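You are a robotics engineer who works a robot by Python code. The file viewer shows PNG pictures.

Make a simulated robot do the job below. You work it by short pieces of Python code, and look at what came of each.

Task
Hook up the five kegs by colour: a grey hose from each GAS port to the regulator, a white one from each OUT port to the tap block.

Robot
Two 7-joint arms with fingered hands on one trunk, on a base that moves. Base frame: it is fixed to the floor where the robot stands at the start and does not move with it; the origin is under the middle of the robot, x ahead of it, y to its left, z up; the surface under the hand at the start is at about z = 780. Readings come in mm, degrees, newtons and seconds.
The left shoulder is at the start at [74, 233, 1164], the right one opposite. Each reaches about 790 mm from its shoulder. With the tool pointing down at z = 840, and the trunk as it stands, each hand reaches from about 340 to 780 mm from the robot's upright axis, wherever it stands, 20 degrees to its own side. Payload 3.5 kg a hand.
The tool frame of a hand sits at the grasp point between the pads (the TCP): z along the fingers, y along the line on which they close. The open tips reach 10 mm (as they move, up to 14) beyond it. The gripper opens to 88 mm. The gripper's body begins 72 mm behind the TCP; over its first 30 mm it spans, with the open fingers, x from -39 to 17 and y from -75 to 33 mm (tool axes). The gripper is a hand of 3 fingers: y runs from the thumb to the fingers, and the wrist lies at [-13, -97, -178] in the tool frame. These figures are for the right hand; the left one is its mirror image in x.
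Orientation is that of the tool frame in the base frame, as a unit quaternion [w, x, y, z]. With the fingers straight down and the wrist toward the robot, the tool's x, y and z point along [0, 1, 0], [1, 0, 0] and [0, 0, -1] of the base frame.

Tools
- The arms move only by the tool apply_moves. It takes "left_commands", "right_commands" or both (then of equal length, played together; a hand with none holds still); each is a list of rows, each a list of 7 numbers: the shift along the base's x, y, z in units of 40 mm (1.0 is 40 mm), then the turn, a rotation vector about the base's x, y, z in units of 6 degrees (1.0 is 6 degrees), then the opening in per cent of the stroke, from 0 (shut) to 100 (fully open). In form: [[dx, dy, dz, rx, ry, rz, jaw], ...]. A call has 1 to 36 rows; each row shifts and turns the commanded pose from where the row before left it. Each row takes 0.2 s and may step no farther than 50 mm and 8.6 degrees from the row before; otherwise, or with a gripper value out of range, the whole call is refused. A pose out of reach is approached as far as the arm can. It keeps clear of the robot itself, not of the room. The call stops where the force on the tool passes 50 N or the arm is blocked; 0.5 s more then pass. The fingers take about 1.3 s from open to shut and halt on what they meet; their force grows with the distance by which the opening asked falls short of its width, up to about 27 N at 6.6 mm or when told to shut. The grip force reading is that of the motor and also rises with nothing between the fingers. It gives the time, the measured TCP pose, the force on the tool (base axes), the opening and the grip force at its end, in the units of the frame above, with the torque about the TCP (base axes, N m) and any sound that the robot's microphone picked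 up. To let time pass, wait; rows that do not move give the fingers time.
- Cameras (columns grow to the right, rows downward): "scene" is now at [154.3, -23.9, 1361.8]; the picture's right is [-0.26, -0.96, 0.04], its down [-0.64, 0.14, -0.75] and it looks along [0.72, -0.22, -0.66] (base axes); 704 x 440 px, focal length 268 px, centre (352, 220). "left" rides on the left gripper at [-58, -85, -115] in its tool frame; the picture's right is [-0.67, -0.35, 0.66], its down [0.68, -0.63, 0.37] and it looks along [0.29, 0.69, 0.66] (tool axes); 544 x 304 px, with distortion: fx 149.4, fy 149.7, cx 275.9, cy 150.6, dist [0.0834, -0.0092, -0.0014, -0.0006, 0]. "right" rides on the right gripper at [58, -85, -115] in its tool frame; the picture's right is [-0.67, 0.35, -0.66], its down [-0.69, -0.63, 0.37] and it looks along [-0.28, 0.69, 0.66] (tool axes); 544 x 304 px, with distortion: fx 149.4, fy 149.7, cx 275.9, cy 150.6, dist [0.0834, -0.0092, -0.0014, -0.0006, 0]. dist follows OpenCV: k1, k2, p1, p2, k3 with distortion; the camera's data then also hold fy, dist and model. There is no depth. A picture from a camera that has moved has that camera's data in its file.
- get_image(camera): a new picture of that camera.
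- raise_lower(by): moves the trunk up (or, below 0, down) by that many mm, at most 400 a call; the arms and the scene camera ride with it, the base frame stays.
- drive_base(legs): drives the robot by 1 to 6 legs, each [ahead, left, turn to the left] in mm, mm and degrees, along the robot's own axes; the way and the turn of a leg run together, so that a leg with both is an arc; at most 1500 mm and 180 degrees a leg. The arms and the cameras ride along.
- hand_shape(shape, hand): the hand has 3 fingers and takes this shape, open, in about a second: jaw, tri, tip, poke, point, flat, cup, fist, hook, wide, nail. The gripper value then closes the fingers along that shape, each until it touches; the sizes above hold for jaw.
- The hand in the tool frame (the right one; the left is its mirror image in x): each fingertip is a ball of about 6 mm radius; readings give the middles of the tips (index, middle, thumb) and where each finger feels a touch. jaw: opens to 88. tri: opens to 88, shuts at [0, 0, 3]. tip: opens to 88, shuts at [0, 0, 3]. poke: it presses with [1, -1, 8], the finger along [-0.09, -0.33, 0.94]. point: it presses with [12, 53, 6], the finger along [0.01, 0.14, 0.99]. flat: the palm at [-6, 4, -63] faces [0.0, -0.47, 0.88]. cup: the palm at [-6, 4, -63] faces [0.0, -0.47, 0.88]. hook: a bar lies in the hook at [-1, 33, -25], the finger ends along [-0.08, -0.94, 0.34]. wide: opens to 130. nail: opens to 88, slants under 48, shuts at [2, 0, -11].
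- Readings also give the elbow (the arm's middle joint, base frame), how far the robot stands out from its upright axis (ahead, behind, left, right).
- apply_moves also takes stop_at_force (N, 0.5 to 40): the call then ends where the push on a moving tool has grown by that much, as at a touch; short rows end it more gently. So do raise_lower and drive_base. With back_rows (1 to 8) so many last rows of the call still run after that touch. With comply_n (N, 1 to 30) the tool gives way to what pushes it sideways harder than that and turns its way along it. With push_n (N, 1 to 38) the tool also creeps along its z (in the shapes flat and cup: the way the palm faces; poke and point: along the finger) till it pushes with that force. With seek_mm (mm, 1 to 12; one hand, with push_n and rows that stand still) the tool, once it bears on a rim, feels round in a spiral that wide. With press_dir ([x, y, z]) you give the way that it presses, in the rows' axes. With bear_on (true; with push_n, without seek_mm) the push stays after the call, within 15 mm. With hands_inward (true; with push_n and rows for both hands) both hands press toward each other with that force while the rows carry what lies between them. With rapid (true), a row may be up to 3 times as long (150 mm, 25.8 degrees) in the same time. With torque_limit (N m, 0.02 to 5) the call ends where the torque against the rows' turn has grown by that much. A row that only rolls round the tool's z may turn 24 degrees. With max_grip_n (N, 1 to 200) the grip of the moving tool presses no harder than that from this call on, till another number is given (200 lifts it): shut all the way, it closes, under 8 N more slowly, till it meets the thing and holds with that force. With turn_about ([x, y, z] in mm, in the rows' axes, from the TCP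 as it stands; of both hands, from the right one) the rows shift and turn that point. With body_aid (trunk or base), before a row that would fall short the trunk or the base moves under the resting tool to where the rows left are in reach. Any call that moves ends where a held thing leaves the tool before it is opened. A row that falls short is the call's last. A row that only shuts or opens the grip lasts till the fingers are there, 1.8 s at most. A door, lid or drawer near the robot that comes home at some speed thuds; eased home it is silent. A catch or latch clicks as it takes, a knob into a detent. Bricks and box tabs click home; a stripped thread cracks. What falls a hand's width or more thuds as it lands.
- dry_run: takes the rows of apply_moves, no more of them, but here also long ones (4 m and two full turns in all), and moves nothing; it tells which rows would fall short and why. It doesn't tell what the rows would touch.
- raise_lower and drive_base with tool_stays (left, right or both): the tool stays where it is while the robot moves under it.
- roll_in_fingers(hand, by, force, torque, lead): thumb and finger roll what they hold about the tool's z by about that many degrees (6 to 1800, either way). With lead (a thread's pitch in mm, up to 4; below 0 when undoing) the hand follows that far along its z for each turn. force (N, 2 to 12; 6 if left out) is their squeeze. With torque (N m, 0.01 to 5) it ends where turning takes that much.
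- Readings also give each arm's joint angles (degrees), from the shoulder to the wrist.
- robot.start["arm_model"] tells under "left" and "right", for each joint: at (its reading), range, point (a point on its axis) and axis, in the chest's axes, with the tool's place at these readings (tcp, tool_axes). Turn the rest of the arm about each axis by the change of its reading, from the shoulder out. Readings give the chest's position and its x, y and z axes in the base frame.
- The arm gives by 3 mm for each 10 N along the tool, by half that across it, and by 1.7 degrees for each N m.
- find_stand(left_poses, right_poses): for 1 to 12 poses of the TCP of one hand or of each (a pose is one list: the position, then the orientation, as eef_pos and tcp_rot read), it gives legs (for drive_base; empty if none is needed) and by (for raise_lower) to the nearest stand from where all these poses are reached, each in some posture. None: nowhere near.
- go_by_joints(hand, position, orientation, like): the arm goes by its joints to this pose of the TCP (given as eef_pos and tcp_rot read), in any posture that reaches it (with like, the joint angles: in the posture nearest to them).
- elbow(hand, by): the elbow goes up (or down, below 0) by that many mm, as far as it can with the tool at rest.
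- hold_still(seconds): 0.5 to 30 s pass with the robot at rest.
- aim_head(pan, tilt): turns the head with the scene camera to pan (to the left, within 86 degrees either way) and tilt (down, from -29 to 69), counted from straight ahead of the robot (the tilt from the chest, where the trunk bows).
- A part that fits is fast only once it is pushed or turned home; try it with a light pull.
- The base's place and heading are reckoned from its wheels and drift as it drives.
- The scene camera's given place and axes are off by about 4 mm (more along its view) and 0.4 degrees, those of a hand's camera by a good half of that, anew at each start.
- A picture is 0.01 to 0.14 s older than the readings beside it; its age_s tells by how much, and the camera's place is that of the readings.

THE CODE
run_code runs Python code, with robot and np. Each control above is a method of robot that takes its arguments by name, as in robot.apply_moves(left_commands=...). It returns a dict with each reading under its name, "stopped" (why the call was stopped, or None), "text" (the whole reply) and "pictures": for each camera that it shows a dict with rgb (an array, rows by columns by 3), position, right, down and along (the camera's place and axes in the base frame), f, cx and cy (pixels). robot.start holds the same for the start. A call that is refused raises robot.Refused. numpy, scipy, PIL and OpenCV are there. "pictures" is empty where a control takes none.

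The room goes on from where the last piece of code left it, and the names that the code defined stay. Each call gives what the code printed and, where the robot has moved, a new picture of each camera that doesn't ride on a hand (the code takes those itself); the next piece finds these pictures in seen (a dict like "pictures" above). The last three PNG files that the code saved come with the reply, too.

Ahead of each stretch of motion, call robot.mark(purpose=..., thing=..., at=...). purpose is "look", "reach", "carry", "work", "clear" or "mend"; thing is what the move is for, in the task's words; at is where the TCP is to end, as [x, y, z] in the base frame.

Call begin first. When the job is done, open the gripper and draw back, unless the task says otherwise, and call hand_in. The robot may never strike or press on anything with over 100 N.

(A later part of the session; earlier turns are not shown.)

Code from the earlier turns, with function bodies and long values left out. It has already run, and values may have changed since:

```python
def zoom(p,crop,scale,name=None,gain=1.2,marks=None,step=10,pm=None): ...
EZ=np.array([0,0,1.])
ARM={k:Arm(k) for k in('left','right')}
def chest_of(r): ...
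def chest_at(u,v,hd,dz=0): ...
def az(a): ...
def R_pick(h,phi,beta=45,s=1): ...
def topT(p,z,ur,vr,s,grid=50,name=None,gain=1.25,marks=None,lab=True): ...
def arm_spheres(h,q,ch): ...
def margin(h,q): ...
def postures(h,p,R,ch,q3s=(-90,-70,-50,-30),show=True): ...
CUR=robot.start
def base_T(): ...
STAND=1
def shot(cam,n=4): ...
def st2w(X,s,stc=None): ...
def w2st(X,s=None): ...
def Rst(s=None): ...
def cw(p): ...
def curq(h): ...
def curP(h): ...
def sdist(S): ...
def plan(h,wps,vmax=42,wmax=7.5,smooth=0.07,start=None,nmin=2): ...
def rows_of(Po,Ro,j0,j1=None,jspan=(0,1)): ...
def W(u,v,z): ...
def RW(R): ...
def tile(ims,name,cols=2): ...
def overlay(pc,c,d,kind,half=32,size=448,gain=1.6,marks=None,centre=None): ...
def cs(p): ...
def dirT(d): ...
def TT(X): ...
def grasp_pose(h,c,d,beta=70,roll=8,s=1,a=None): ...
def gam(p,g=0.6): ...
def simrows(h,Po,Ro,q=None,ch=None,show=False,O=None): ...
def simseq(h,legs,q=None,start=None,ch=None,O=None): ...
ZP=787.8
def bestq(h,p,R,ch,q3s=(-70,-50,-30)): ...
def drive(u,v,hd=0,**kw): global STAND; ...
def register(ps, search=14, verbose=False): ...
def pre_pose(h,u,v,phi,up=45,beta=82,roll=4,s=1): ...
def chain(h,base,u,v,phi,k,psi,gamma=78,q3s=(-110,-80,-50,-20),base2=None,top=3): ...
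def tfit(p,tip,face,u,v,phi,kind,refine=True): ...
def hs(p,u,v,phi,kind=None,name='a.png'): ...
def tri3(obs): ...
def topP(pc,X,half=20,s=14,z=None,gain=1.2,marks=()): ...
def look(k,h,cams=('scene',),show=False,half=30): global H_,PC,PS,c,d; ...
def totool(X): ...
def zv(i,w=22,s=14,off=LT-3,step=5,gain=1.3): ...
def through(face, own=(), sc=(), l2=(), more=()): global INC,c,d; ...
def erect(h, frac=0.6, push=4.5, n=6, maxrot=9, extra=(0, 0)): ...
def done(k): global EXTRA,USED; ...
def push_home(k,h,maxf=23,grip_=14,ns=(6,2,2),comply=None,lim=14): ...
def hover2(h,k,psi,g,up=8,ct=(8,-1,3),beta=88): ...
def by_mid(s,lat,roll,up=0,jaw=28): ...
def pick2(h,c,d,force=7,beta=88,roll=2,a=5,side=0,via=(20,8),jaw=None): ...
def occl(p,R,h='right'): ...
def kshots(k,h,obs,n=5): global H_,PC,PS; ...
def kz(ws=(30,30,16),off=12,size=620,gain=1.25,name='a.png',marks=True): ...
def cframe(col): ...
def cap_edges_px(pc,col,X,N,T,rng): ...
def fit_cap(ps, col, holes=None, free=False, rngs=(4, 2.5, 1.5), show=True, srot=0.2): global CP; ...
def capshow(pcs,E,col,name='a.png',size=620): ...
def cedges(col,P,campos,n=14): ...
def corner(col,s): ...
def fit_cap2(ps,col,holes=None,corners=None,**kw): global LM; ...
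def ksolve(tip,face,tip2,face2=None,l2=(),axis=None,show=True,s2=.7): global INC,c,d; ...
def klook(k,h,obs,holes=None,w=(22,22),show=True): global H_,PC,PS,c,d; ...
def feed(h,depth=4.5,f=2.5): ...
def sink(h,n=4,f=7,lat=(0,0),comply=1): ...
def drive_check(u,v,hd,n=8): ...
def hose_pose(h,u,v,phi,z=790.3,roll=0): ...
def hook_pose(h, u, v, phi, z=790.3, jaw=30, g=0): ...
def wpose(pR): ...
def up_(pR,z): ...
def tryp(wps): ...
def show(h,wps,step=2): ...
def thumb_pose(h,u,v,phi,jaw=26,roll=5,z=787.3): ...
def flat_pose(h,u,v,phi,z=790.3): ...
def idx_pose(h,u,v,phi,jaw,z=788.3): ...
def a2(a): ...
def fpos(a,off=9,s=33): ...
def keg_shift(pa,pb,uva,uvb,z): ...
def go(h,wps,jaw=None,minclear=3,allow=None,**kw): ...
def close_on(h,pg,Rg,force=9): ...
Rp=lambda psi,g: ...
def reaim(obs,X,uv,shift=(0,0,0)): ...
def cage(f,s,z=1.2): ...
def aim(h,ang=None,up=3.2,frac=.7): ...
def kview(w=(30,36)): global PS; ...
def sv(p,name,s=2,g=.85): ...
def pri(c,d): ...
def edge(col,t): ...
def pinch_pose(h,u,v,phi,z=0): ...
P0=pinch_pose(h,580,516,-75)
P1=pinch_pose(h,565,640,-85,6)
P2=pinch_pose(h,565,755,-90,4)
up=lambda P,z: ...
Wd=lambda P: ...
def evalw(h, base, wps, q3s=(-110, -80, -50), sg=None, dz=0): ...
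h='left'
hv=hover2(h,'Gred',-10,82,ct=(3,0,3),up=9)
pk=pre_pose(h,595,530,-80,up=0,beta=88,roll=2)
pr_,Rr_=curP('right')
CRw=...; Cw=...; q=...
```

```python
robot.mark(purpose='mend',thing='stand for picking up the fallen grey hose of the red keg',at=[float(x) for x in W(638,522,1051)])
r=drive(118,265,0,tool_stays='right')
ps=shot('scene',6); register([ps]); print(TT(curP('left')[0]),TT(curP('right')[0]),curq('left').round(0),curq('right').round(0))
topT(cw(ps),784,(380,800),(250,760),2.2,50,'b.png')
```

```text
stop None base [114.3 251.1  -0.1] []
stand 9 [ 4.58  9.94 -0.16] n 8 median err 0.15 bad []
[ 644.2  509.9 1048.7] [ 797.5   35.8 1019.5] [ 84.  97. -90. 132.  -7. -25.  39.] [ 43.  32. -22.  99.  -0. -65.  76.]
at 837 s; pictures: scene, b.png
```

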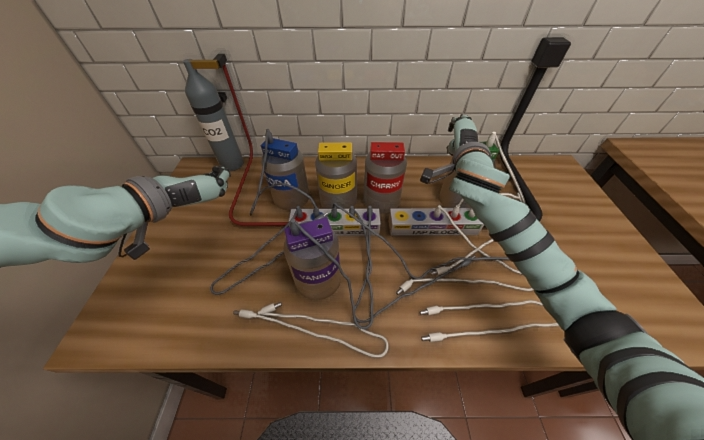

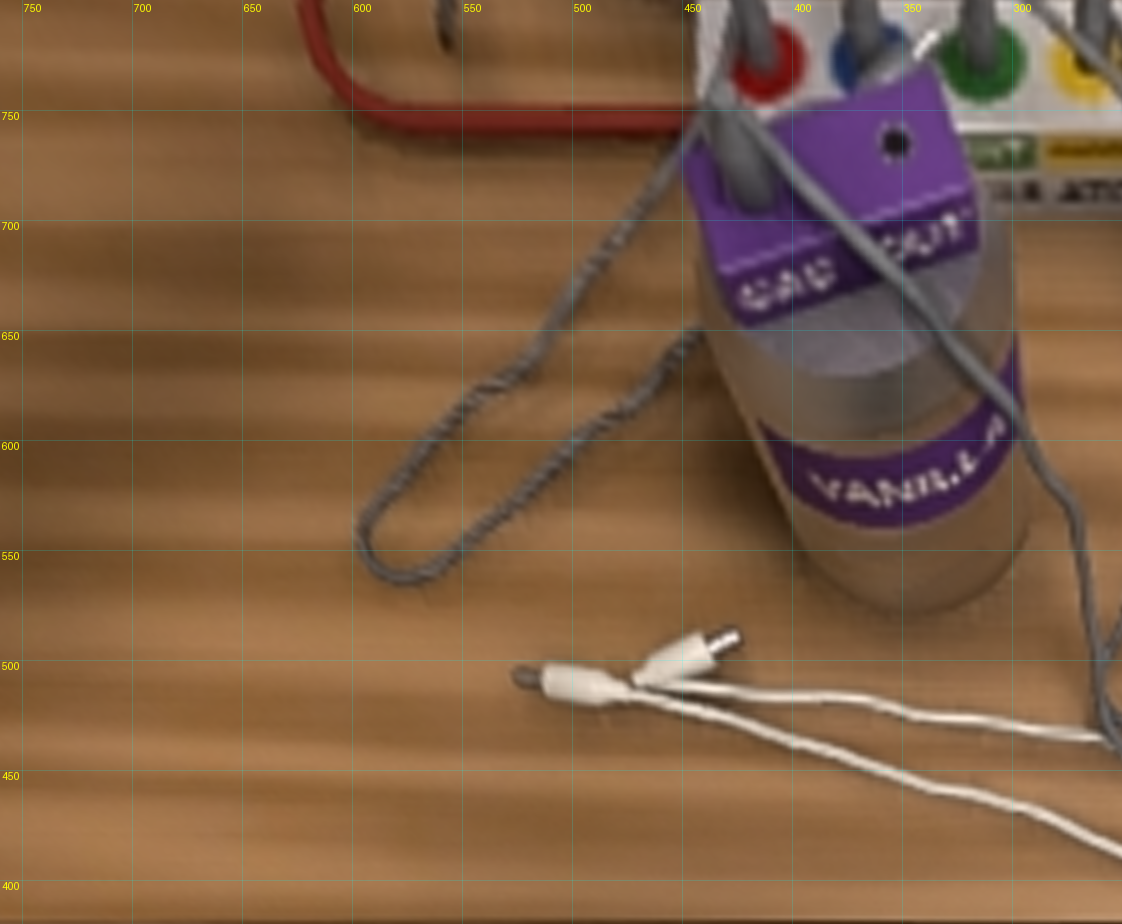

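```python
h='left'
P0=pinch_pose(h,580,517,-72)
wA=[(W(620,525,950),Rp(50,35)),up(P0,60),up(P0,22)]
robot.mark(purpose='mend',thing='pinch the fallen grey hose to draw its plug off the regulator',at=[float(x) for x in P0[0]])
simseq(h,[('to',wA)])
r=go(h,wA,jaw=24,vmax=32)
pl=shot('left',4)
pp,RR=curP(h); zoom(gam(cs(pl),.8),(200,90,380,250),6,name='a.png',step=10,marks=np.array([W(580,517,784),W(600,495,784),W(560,540,784)]))
topT(cw(pl),784,(530,650),(440,600),6,20,'b.png')
```

```text
to 19 {'qend': array([ 70.,  69., -92., 120.,  51., -81., 131.]), 'err': 0.0, 'marg': 10, 'clear': (30, 'purple', 9)}
t 841.0 stop=None | T [579.5 516.3 813.2] F [ 0.4 -0.   0.1] w 22.4 gf 0.2 q [ 69  69 -91 121  51 -82 131] || left joints allow a turn about the tool's z of: [350.0, -40.0]
at 841 s; pictures: scene, a.png, b.png
```

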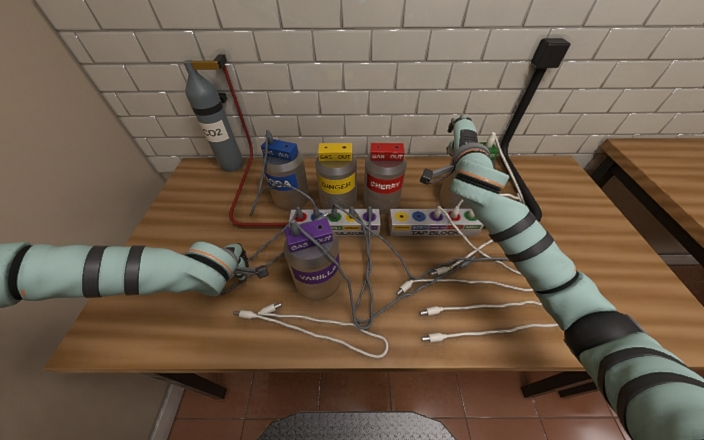

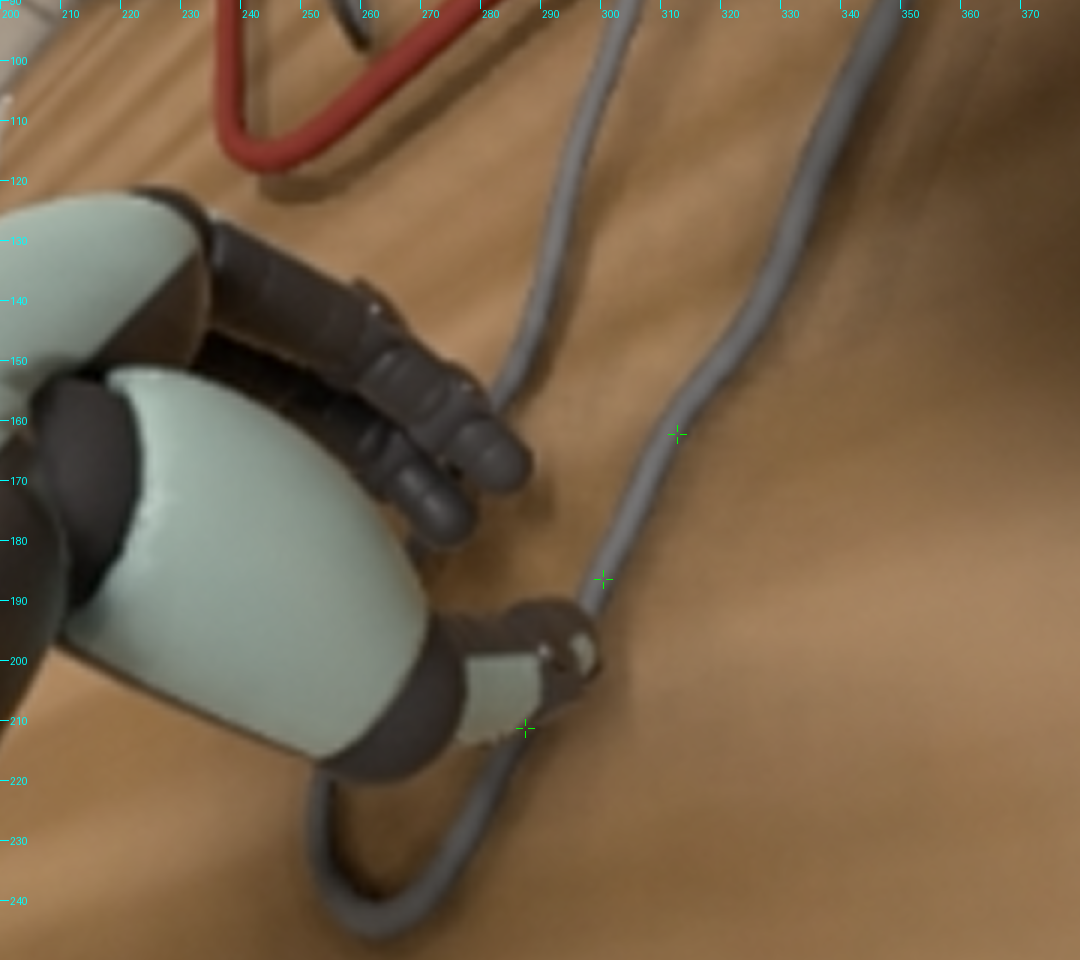

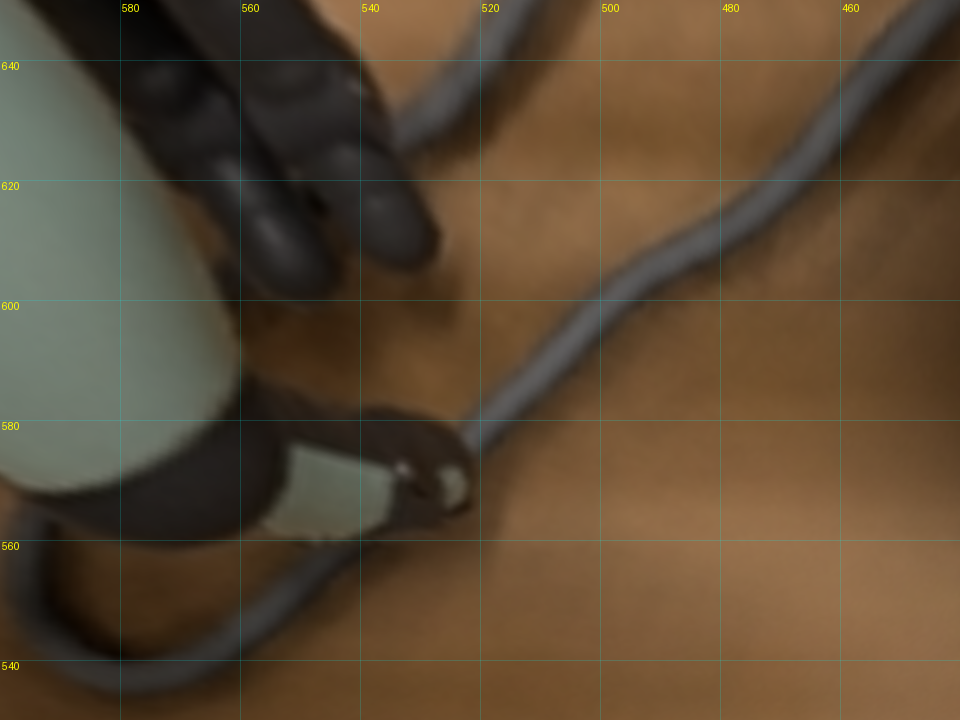

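```python
go(h,[up(P0,6)],vmax=10,check=False)
close_on(h,P0[0],P0[1],force=7)
robot.mark(purpose='mend',thing='draw the fallen grey plug into the open',at=[float(x) for x in W(565,755,800)])
r=go(h,[pinch_pose(h,562,545,-72,14),pinch_pose(h,545,610,-78,26)],vmax=14,stop_at_force=None) if False else go(h,[pinch_pose(h,562,545,-72,14),pinch_pose(h,545,610,-78,26)],vmax=14)
pl=shot('left',4); sv(pl,'a.png',3)
```

```text
t 842.2 stop=None | T [580.4 515.9 795.4] F [0.1 0.8 0.2] w 22.4 gf 0.1 q [ 68  68 -93 119  48 -80 132] || left joints allow a turn about the tool's z of: [350.0, -40.0]
t 843.7 stop=stopped in row 5 (left hand): the force on the tool changed by as much as was asked; the commanded pose now lies on the row's line, as far along as the tool got | T [581.2 518.5 790.5] F [0.1 0.4 1.4] w 21.2 gf 0.0 q [ 67  68 -92 118  48 -80 132] || left_touch: [-, -, [-3.1, -20.6, 9.6]] ; left joints allow a turn about the tool's z of: [350.0, -40.0] ; stopped in row 5 (left hand): the force on the tool changed by as much as was asked; the commanded pose now lies on the row's line, as far along as the tool got
off [1.19 1.55 0.5 ]
t 845.6 stop=None | T [581.6 516.7 793.6] F [1.5 0.5 4.7] w 0.0 gf 7.0 q [ 67  68 -92 119  48 -80 132] || left_mean force: [0.68, -0.66, 5.67] ; right_mean force: [0.27, 0.03, -0.1] ; left joints allow a turn about the tool's z of: [350.0, -40.0]
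off [ 1.57 -0.33  3.6 ] [[-6.2, 2.1, 2.6], [8.9, 2.0, 5.1], [-0.2, -7.4, 3.6]]
t 848.1 stop=None | T [544.  608.6 813.9] F [ 0.1 -0.6  0. ] w 0.0 gf 7.4 q [ 63  88 -93 125  38 -58 116] || left joints allow a turn about the tool's z of: [320.0, -50.0]
at 849 s; pictures: scene, a.png
```

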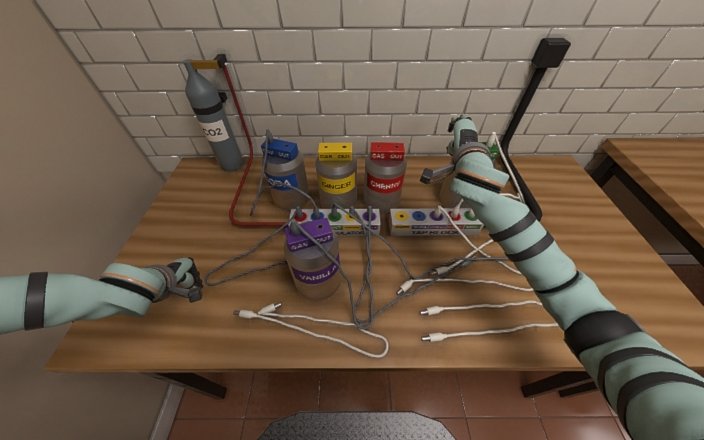

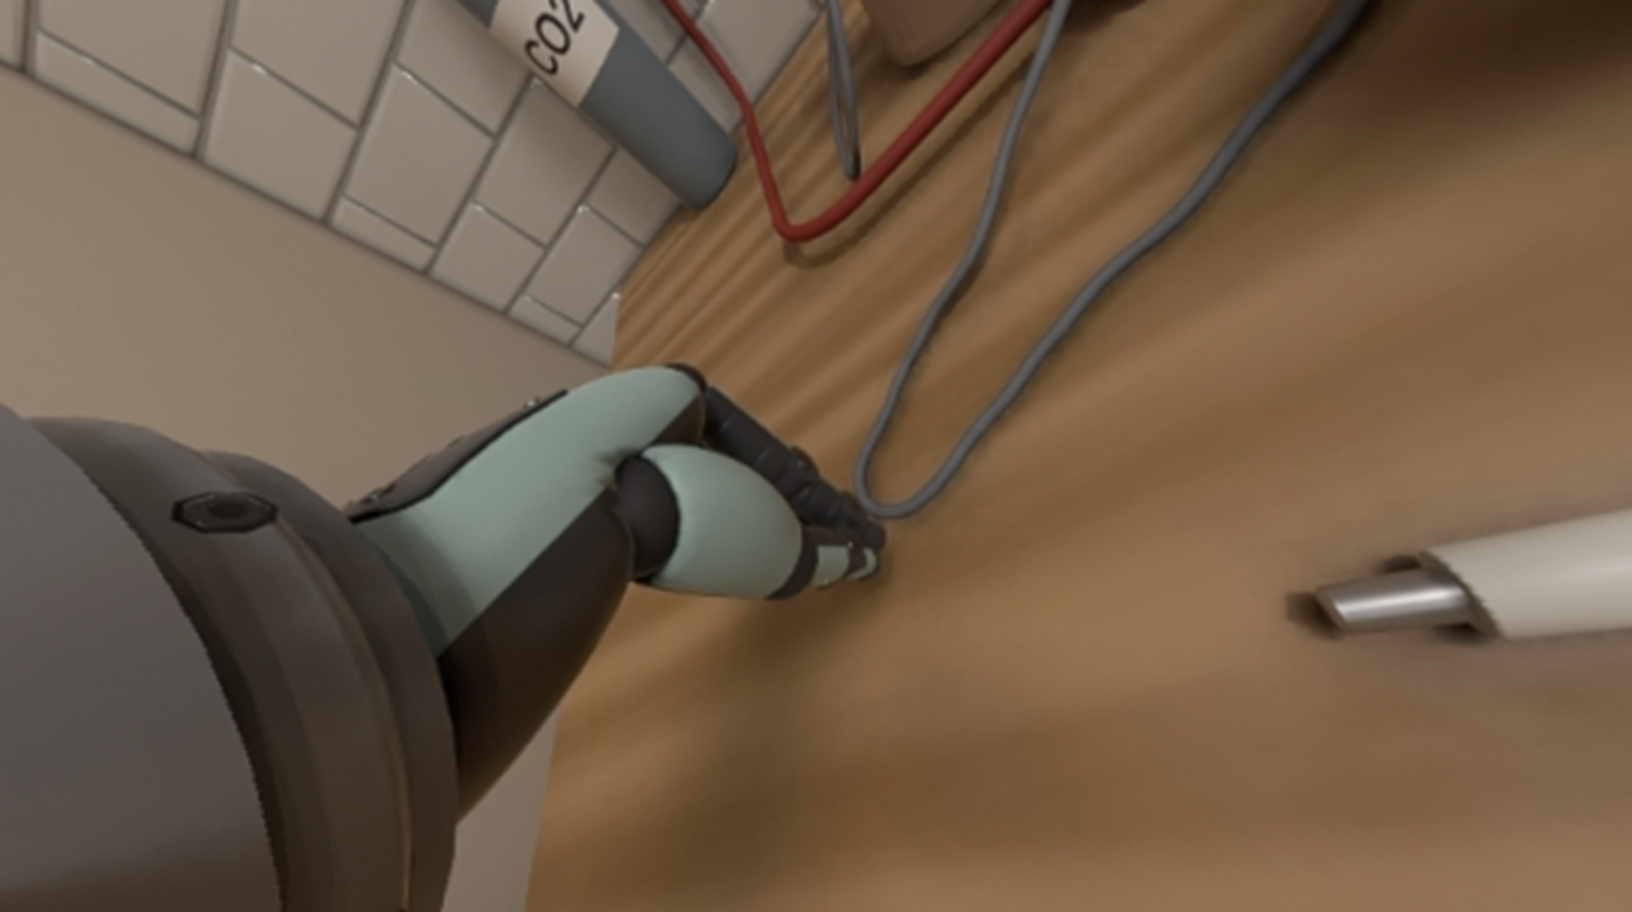

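```python
topT(cw(pl),784,(520,680),(420,620),5,20,'b.png')
```

```text
at 849 s; pictures: b.png
```

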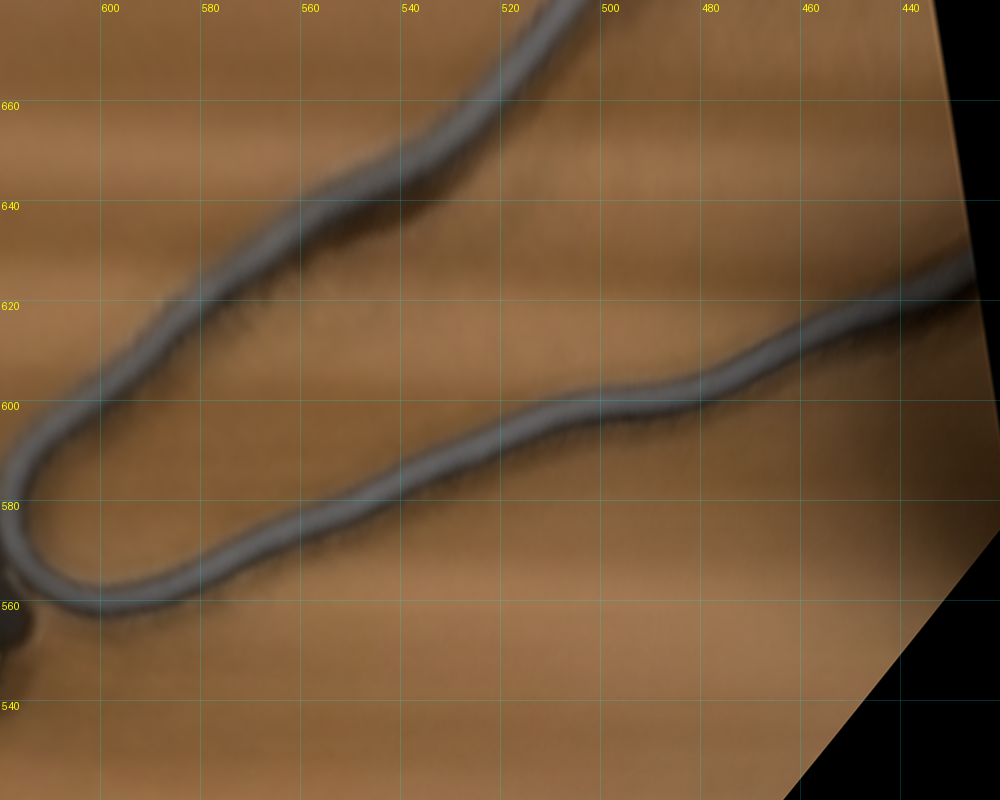

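```python
ps=shot('scene',6); pr=shot('right',4)
tile([zoom(gam(cs(ps),.8),(260,180,360,280),8,step=10,gain=1.1),zoom(gam(cs(pr),.8),(0,0,270,304),2.6,step=0,gain=1.1)],'a.png',2)
```

```text
at 853 s; pictures: a.png
```

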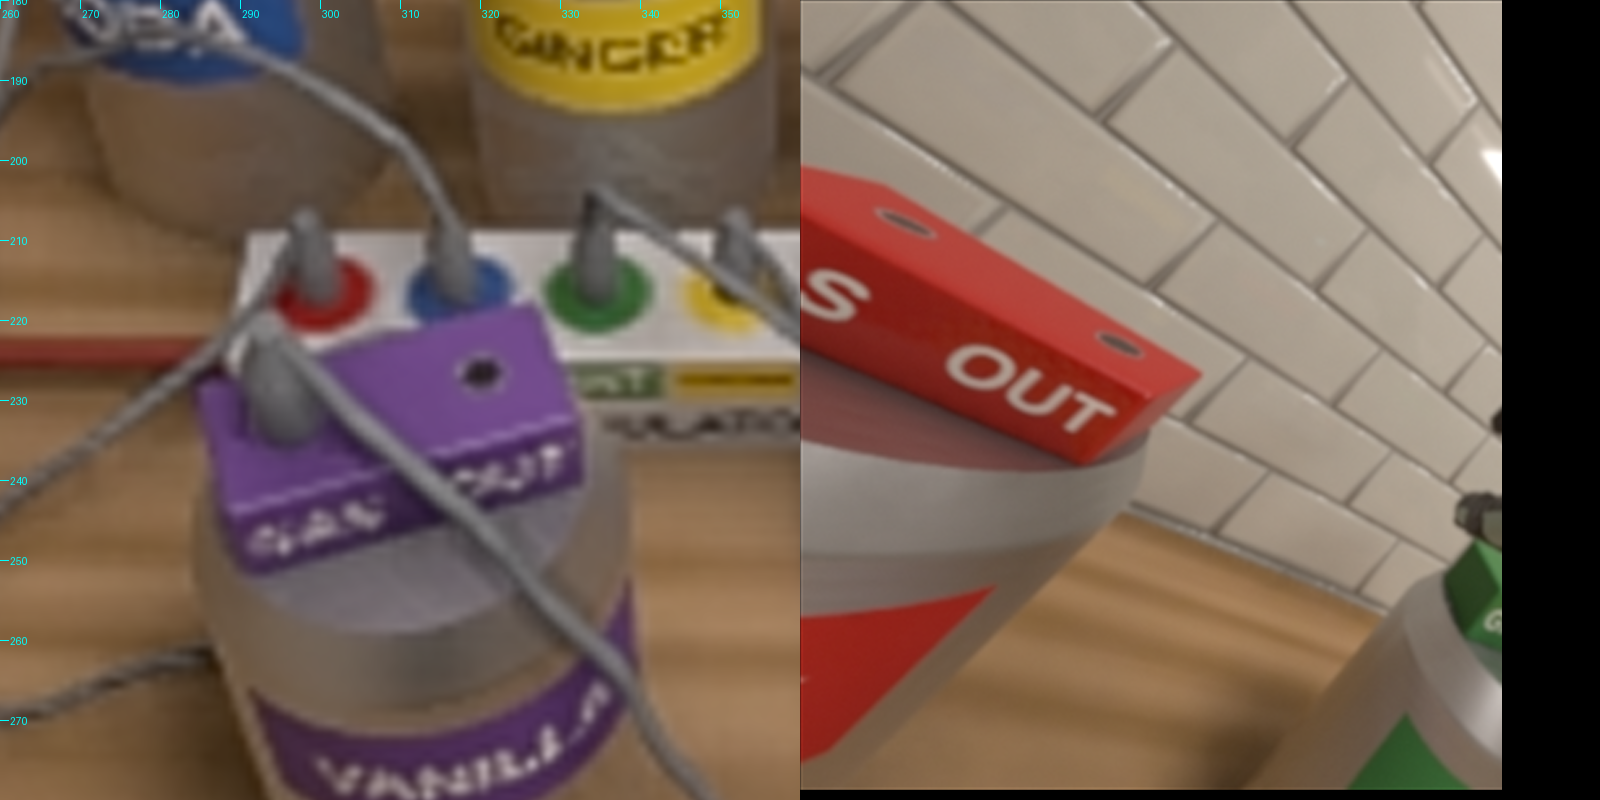

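```python
def ppose(u,v,phi,z=0):
    R=RW(R_pick(h,phi,90)); return W(u,v,793.6+z)-R@np.array([.8,-2.7,0.]),R
Q0=ppose(600,492,-83)
robot.mark(purpose='mend',thing='draw the fallen grey plug into the open by its hose',at=[float(x) for x in W(565,755,794)])
go(h,[ppose(590,520,-81,22),up(Q0,12),up(Q0,4)],vmax=18,check=False)
go(h,[up(Q0,-4)],vmax=2.5,stop_at_force=2,smooth=0,check=False)
z0=TT(curP(h)[0])[2]-793.6; print('z',z0,CUR['left_touch'] if 'left_touch' in CUR else None)
if z0>-2:
    r=go(h,[ppose(590,550,-84,z0),ppose(577,602,-85,z0)],vmax=12,push_n=3,press_dir=[0,0,-1],check=False)
pl=shot('left',4); sv(pl,'a.png',2)
```

```text
t 856.0 stop=None | T [601.9 494.1 796.5] F [-1.1 -0.3 -0.6] w 0.0 gf 6.6 q [ 70  66 -92 115  46 -70 118] || left joints allow a turn about the tool's z of: [340.0, -50.0]
t 857.5 stop=stopped in row 4 (left hand): the force on the tool changed by as much as was asked; the commanded pose now lies on the row's line, as far along as the tool got | T [604.1 494.3 795.4] F [0.9 0.  1.4] w 0.0 gf 6.9 q [ 69  66 -92 114  46 -70 118] || left joints allow a turn about the tool's z of: [340.0, -50.0] ; stopped in row 4 (left hand): the force on the tool changed by as much as was asked; the commanded pose now lies on the row's line, as far along as the tool got
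z 1.7999999999999545 None
t 860.2 stop=None | T [578.1 599.4 794. ] F [ 0.5 -1.9  4.7] w 0.0 gf 6.7 q [ 63  82 -93 116  36 -50 106] || left joints allow a turn about the tool's z of: [320.0, -60.0]
at 861 s; pictures: scene, a.png
```

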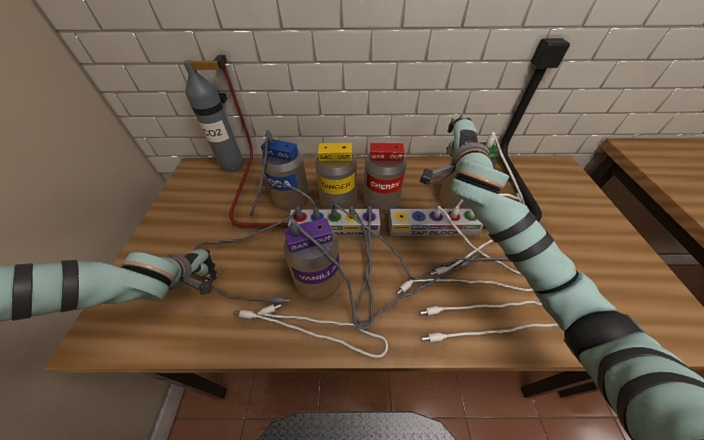

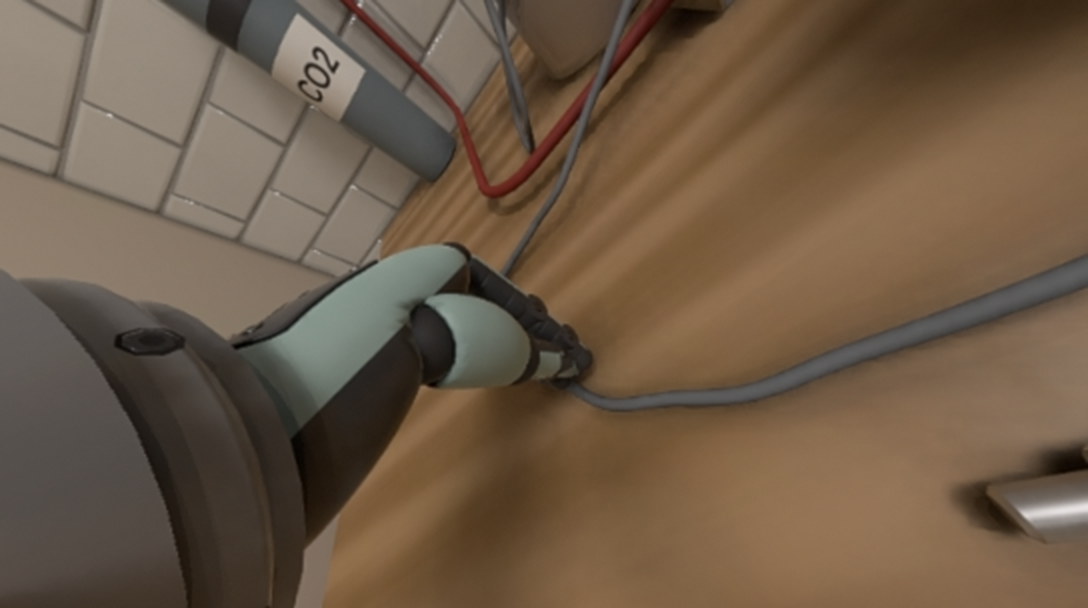

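```python
ps=shot('scene',6); topT(cw(ps),786,(420,780),(350,800),2.6,50,'b.png')
```

```text
at 864 s; pictures: b.png
```

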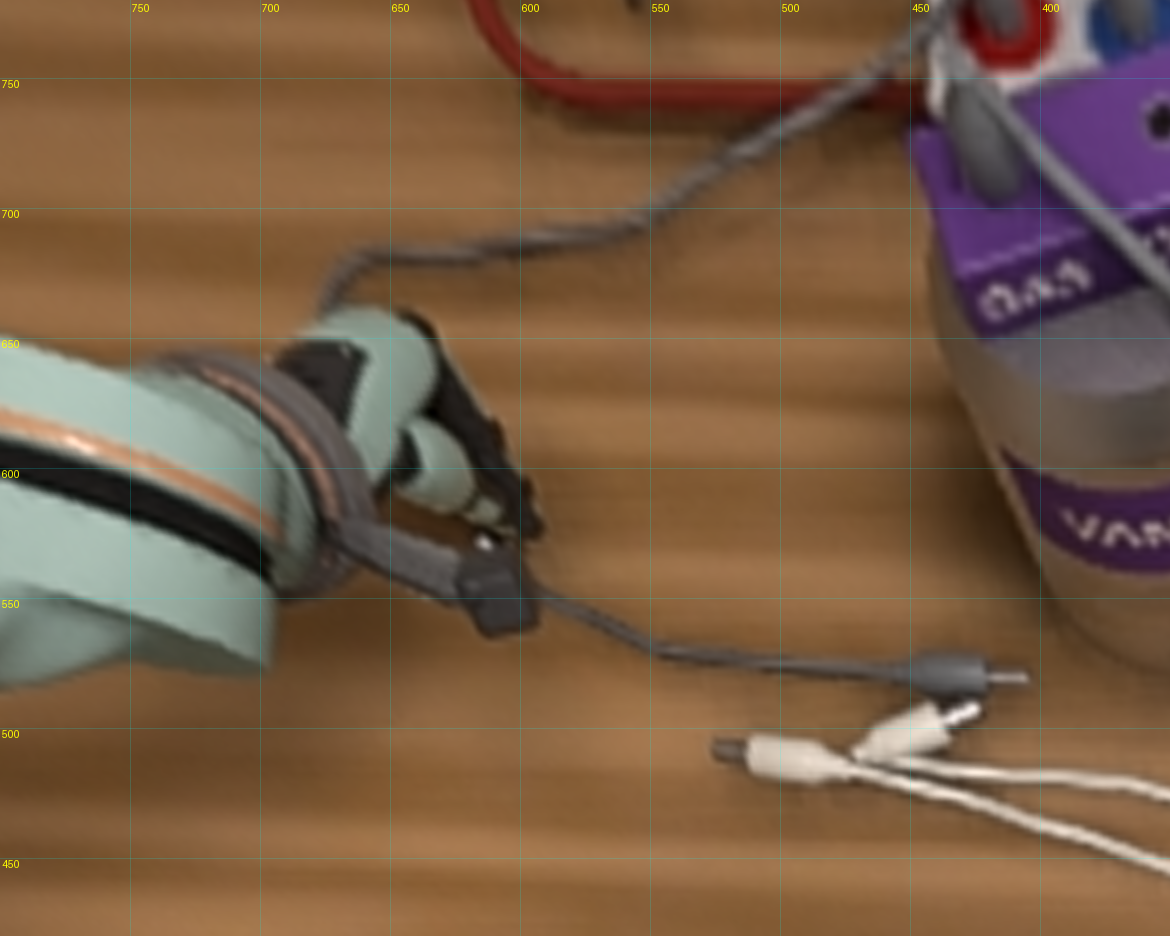

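```python
z0=TT(curP(h)[0])[2]-793.6
w=[ppose(600,650,-92,z0),ppose(632,710,-100,z0)]
simseq(h,[('drag',w)])
r=go(h,w,vmax=12,push_n=3,press_dir=[0,0,-1],check=False)
ps=shot('scene',6); topT(cw(ps),786,(420,780),(350,800),2.6,50,'b.png')
```

```text
drag 5 {'qend': array([  85.,   79., -125.,   85.,   54.,   -1.,   58.]), 'err': 0.0, 'marg': 22, 'clear': (25, 'table', 0)}
t 869.1 stop=None | T [635.1 708.7 793.4] F [-1.1 -1.4  2.9] w 0.0 gf 6.6 q [  86   80 -126   86   55   -1   57] || left joints allow a turn about the tool's z of: [80.0, 0.0]
at 870 s; pictures: scene, b.png
```

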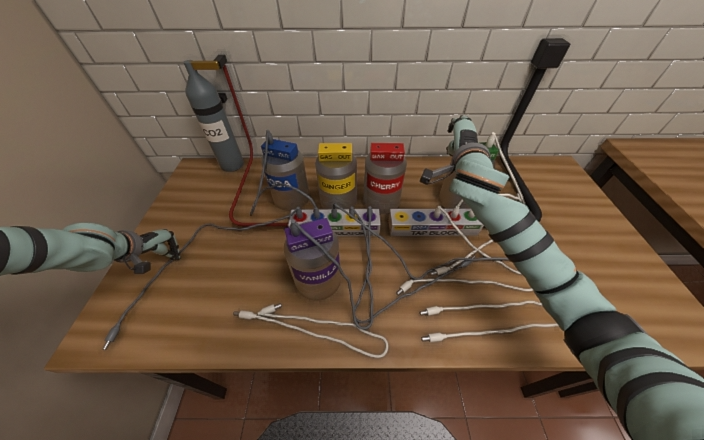

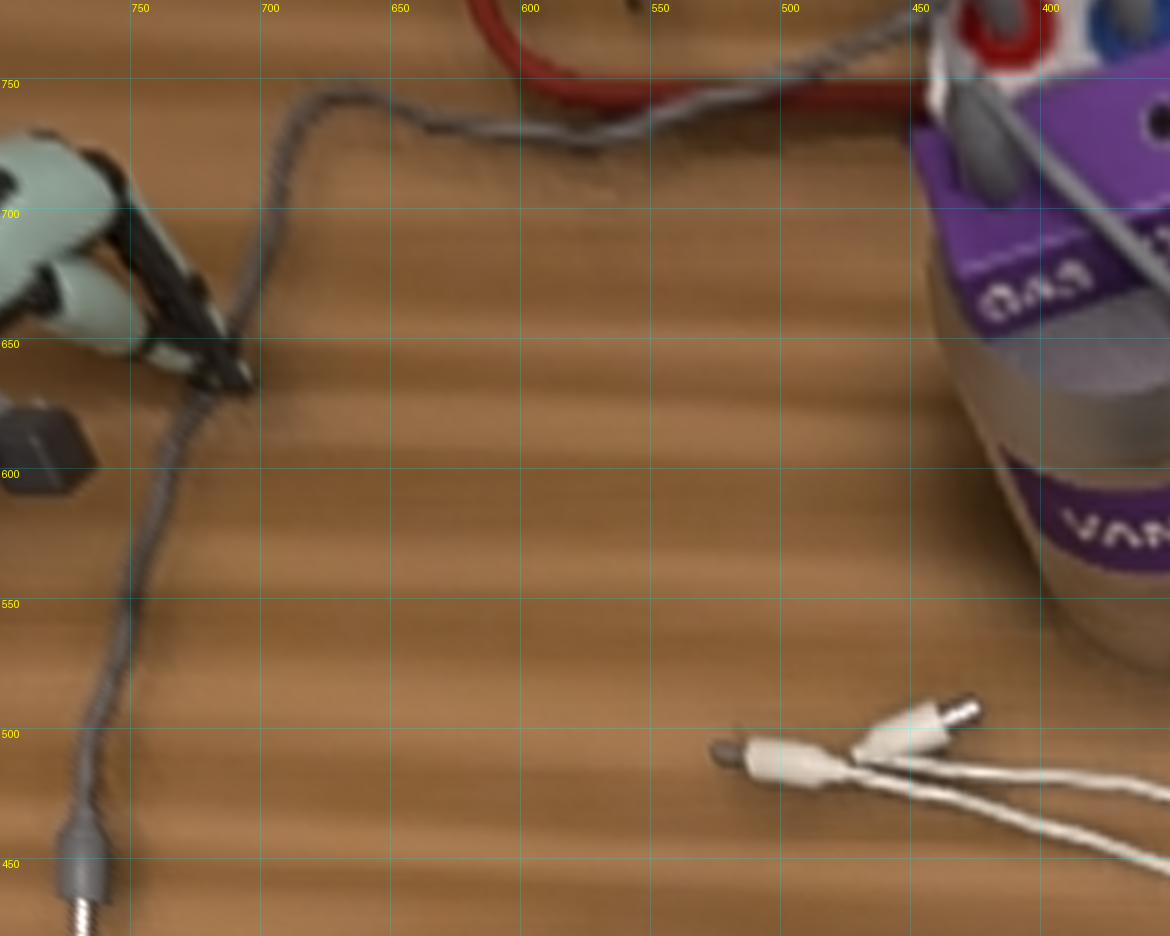

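```python
ch=chest_of(CUR)
for (u,v,phi) in ((447,768,180),(500,740,175),(520,700,170),(520,680,-170),(540,640,-150),(500,600,160),(480,640,140)):
    print((u,v,phi)); 
    for s_ in bestq(h,*pre_pose(h,u,v,phi,up=0,beta=88,roll=2),ch,q3s=(-140,-110,-80,-50)): print('    ',s_)
ps=shot('scene',6); topT(cw(ps),786,(360,780),(450,900),2.4,50,'b.png')
```

```text
(447, 768, 180)
     [82, 84, -140, 72, -20, 74, 13] m7 c21
     [82, 84, -140, 72, -159, -74, -126] m5 c21
     [63, 90, -110, 73, -37, 75, 24] m37 c21
     [63, 90, -110, 73, -175, -75, -114] m-10 c21
     [42, 90, -80, 73, -50, 79, 30] m56 c21
     [42, 90, -80, 73, 174, -79, -105] m-10 c21
     [23, 87, -50, 72, -66, 85, 36] m60 c21
     [23, 87, -50, 72, 164, -85, -95] m0 c21
(500, 740, 175)
     [83, 75, -140, 66, -20, 77, 14] m7 c21
     [83, 75, -140, 65, -156, -77, -122] m7 c21
     [68, 81, -110, 66, -41, 79, 25] m37 c21
     [68, 81, -110, 66, -176, -79, -110] m-11 c21
     [50, 82, -80, 66, -58, 84, 32] m64 c21
     [50, 82, -80, 66, 170, -84, -99] m-6 c21
     [33, 78, -50, 66, -78, 93, 37] m63 c21
     [33, 78, -50, 66, 158, -93, -87] m6 c21
(520, 700, 170)
     [87, 71, -140, 68, -21, 75, 17] m7 c21
     [87, 71, -140, 68, -159, -75, -121] m4 c21
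     [71, 78, -110, 69, -43, 77, 29] m37 c21
     [71, 78, -110, 69, -180, -77, -107] m-15 c21
     [53, 79, -80, 69, -63, 84, 36] m67 c21
     [53, 79, -80, 69, 166, -84, -95] m-1 c21
     [37, 74, -50, 69, -83, 94, 40] m66 c21
     [37, 74, -50, 69, 153, -94, -83] m10 c21
(520, 680, -170)
     [89, 77, -140, 80, -8, 56, 32] m7 c21
     [89, 77, -140, 80, -158, -56, -118] m6 c21
     [71, 84, -110, 81, -31, 57, 48] m37 c21
     [71, 84, -110, 81, 180, -57, -102] m-15 c21
     [50, 85, -80, 81, -49, 62, 58] m62 c21
     [50, 85, -80, 81, 164, -62, -89] m0 c21
     [31, 80, -50, 81, -68, 70, 65] m63 c21
     [31, 80, -50, 81, 151, -70, -77] m13 c21
(540, 640, -150)
     [92, 79, -140, 92, 12, 34, 44] m7 c21
     [92, 79, -140, 92, -151, -34, -119] m7 c21
     [72, 86, -110, 93, -21, 32, 70] m37 c21
     [72, 86, -110, 93, 176, -32, -94] m-11 c21
     [50, 87, -80, 93, -45, 37, 86] m51 c21
     [50, 87, -80, 93, 154, -37, -75] m9 c21
     [29, 82, -50, 92, -67, 46, 97] m51 c21
     [29, 82, -50, 92, 137, -46, -59] m26 c21
(500, 600, 160)
     [94, 69, -140, 88, -23, 58, 28] m7 c21
     [94, 69, -140, 88, -172, -58, -121] m-8 c21
     [76, 77, -110, 89, -49, 64, 43] m37 c21
     [76, 77, -110, 89, 165, -64, -102] m-1 c21
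     [56, 78, -80, 89, -69, 73, 51] m54 c21
     [56, 78, -80, 89, 152, -74, -88] m11 c21
     [36, 72, -50, 88, -89, 87, 54] m55 c21
     [36, 72, -50, 88, 142, -87, -75] m21 c21
(480, 640, 140)
     [93, 69, -140, 84, -39, 71, 13] m7 c21
     [93, 69, -140, 84, 180, -71, -127] m-15 c21
     [76, 76, -110, 85, -62, 79, 24] m37 c21
     [76, 76, -110, 85, 163, -79, -111] m1 c21
     [56, 77, -80, 85, -80, 90, 29] m59 c21
     [56, 77, -80, 85, 153, -90, -98] m11 c21
     [37, 72, -50, 84, -101, 105, 28] m58 c21
     [37, 72, -50, 84, 146, -105, -85] m18 c21
at 874 s; pictures: b.png
```

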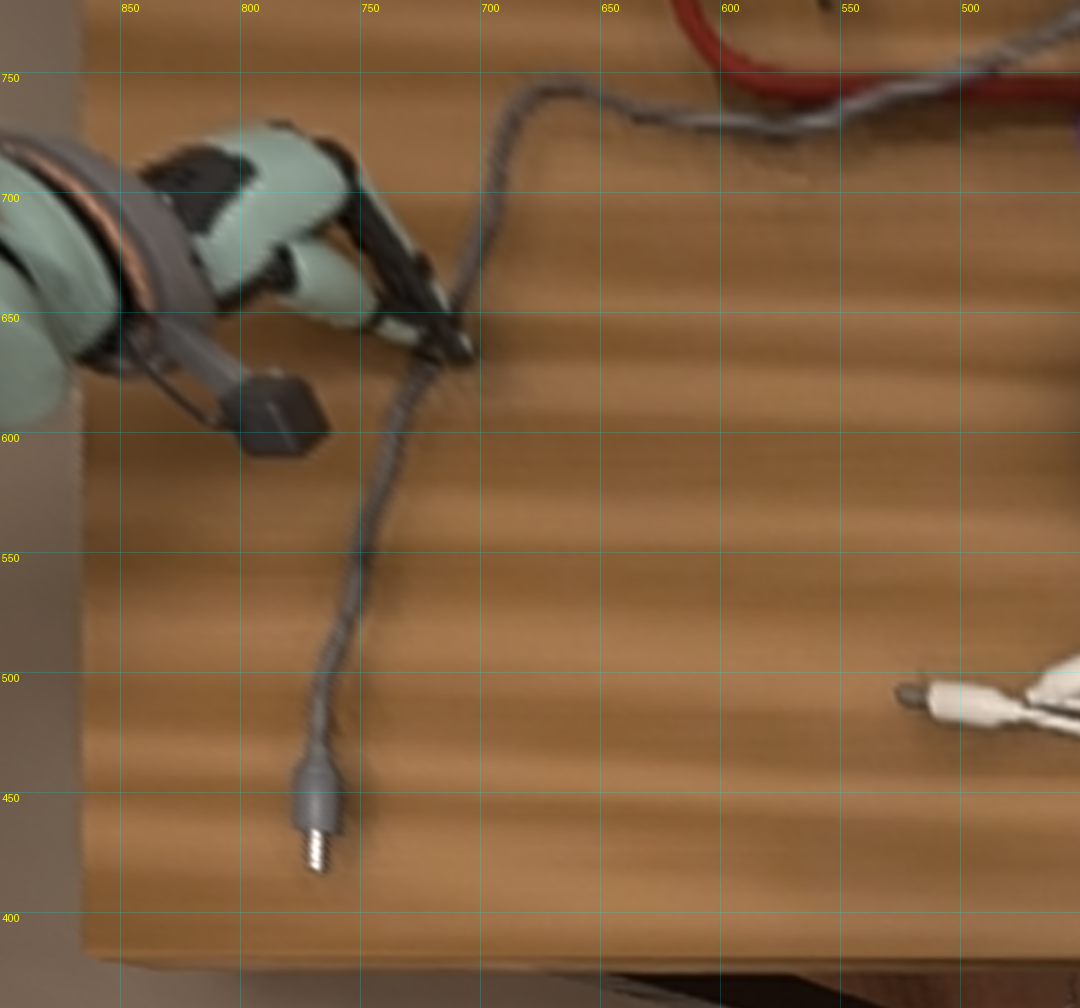

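```python
pp,RR=curP(h); pre=pre_pose(h,447,768,180,up=32,beta=88,roll=2)
w=[(pp+14*EZ,RR),(W(560,740,850),RW(R_pick(h,-135,90))),pre]
simseq(h,[('to',w)])
robot.mark(purpose='mend',thing='take up the fallen grey plug again',at=[float(x) for x in pre[0]-32*EZ])
r=go(h,w,jaw=26,vmax=26)
pl=shot('left',5); hs(pl,447,768,180)
```

```text
to 13 {'qend': array([  90.,   88., -144.,   76.,  -24.,   75.,   16.]), 'err': 0.0, 'marg': 2, 'clear': (29, 'lwall', 8)}
t 877.2 stop=None | T [449.4 768.7 821.1] F [-1.  -0.3 -0.3] w 22.1 gf 0.0 q [  78   93 -126   77  -34   76   23] || left joints allow a turn about the tool's z of: [200.0, -180.0]
at 877 s; pictures: scene, a.png
```

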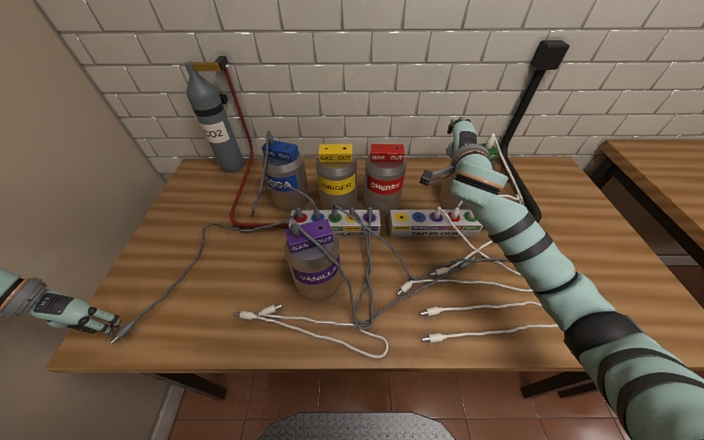

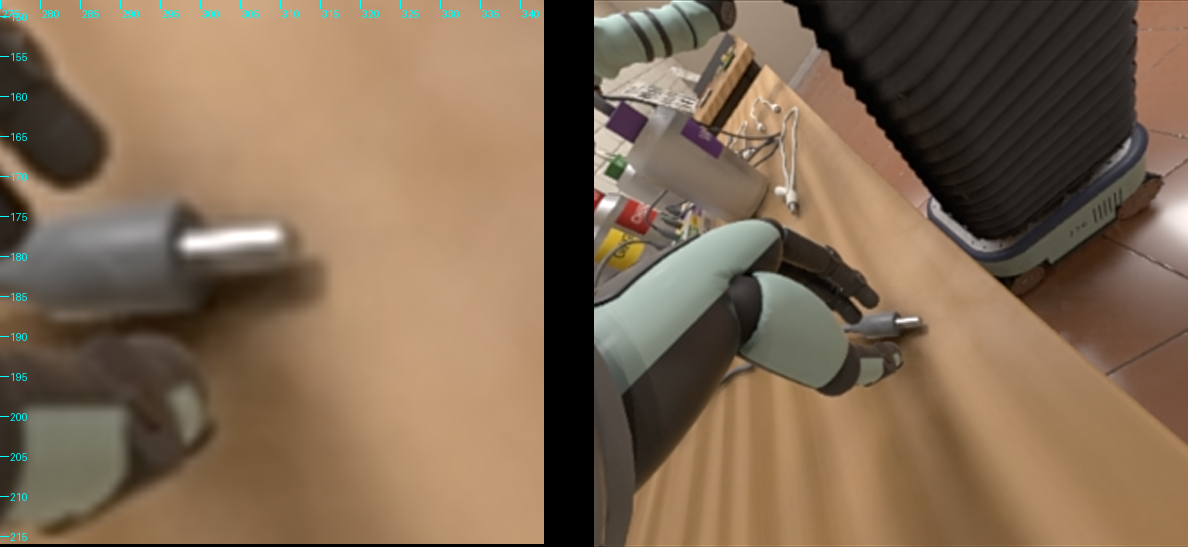

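```python
c,d=tfit(pl,(310.8,178.5),(297.8,179.7),450,755,160,'g'); print(TT(c),dirT(d)); overlay(gam(cs(pl),.8),c,d,'g',size=600,gain=1.2).save('a.png')
```

```text
res [-0.6 -0.   0.7  0. ]
[459.1 749.1 787.8] (145.6, -0.1)
fit [(41, 0.48)] sd [0.4 0.7 0.7 0.9 1.7]
plug [457.5 749.5 788. ] (143.2, 0.0)
[457.5 749.5 788. ] (143.2, 0.0)
at 877 s; pictures: a.png
```

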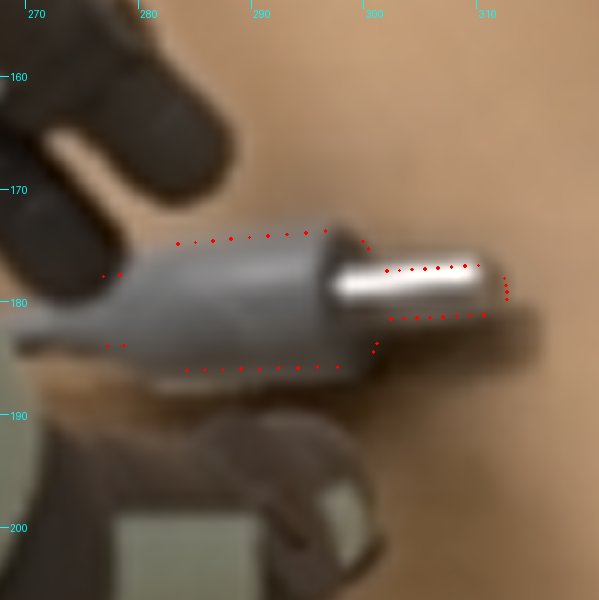

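```python
c=W(458.2,749.8,ZP); d=Rst().T@az(145)
pg,Rg,_,_=grasp_pose(h,c,d,beta=88,roll=2,a=5)
simseq(h,[('down',[(pg+18*EZ,Rg),(pg,Rg)])]); print(robot.dry_run(left_commands=rows_of(*plan(h,[(pg+18*EZ,Rg),(pg,Rg)]),26,26))['text'])
go(h,[(pg+17*EZ,Rg)],vmax=14,wmax=6,check=False)
pl=shot('left',5); overlay(gam(cs(pl),.8),c,d,'g',size=600,gain=1.2).save('a.png')
```

```text
down 7 {'qend': array([  79.,   78., -127.,   69.,  -51.,   87.,    2.]), 'err': 0.0, 'marg': 20, 'clear': (20, 'table', 2)}
every row is in reach
left fingertips at the last pose, as now bent (base frame): [[666.0, 529.0, 790.0], [674.0, 517.0, 789.0], [698.0, 545.0, 789.0]]
t 879.2 stop=None | T [459.4 748.4 809.6] F [ 0.1  0.4 -0.2] w 22.1 gf 0.0 q [  80   83 -124   74  -56   89    5] || left joints allow a turn about the tool's z of: [170.0, -210.0]
at 879 s; pictures: scene, a.png
```

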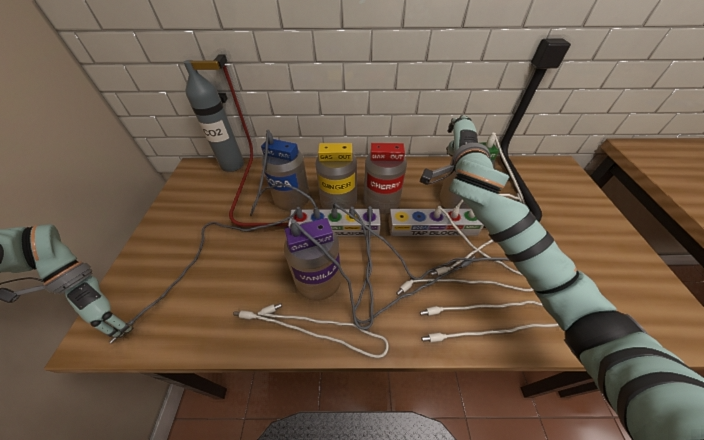

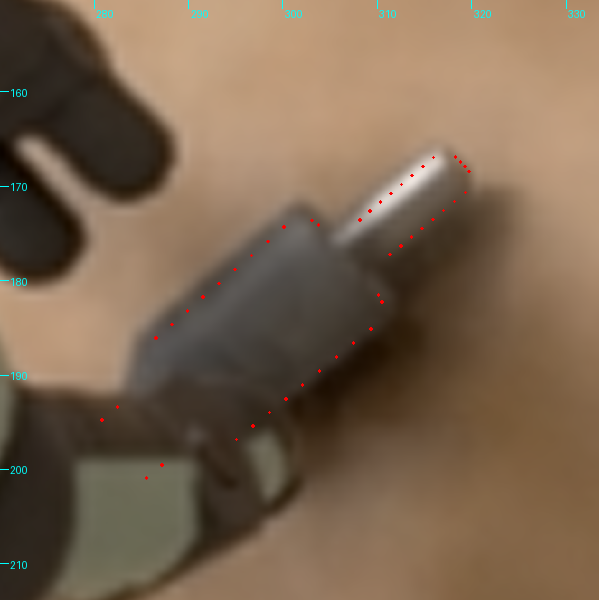

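```python
go(h,[(pg+7*EZ,Rg)],vmax=10,check=False); close_on(h,pg,Rg,force=9)
print(CUR.get('left_touch'))
pl=shot('left',4); overlay(gam(cs(pl),.8),c,d,'g',size=600,gain=1.2).save('a.png')
```

```text
t 880.0 stop=None | T [460.7 746.4 797.5] F [ 0.4 -0.8  0. ] w 22.1 gf 0.1 q [  78   81 -123   72  -55   88    3] || left joints allow a turn about the tool's z of: [170.0, -100.0]
t 881.5 stop=stopped in row 5 (left hand): the force on the tool changed by as much as was asked; the commanded pose now lies on the row's line, as far along as the tool got | T [459.8 746.4 789.7] F [-0.3  0.9  0.5] w 22.3 gf 0.0 q [  77   80 -122   71  -54   88    3] || left joints allow a turn about the tool's z of: [160.0, -100.0] ; stopped in row 5 (left hand): the force on the tool changed by as much as was asked; the commanded pose now lies on the row's line, as far along as the tool got
off [-0.75 -1.26 -0.77]
t 883.2 stop=None | T [460.6 747.4 789.6] F [0.1 0.4 3.8] w 10.0 gf 9.0 q [  77   80 -122   71  -54   87    4] || left_mean force: [0.46, 0.37, 3.01] ; left_touch: [[-4.8, 6.3, 3.4], [6.8, 6.0, 2.9], [-1.1, -9.9, 3.9]] ; right_mean force: [-0.03, -0.18, 0.32] ; left joints allow a turn about the tool's z of: [160.0, -100.0]
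off [ 0.07 -0.31 -0.87] [[-5.5, 10.5, 3.3], [8.8, 10.3, 2.9], [0.3, -12.3, 1.9]]
[[-4.8, 6.3, 3.4], [6.8, 6.0, 2.9], [-1.1, -9.9, 3.9]]
at 883 s; pictures: scene, a.png
```

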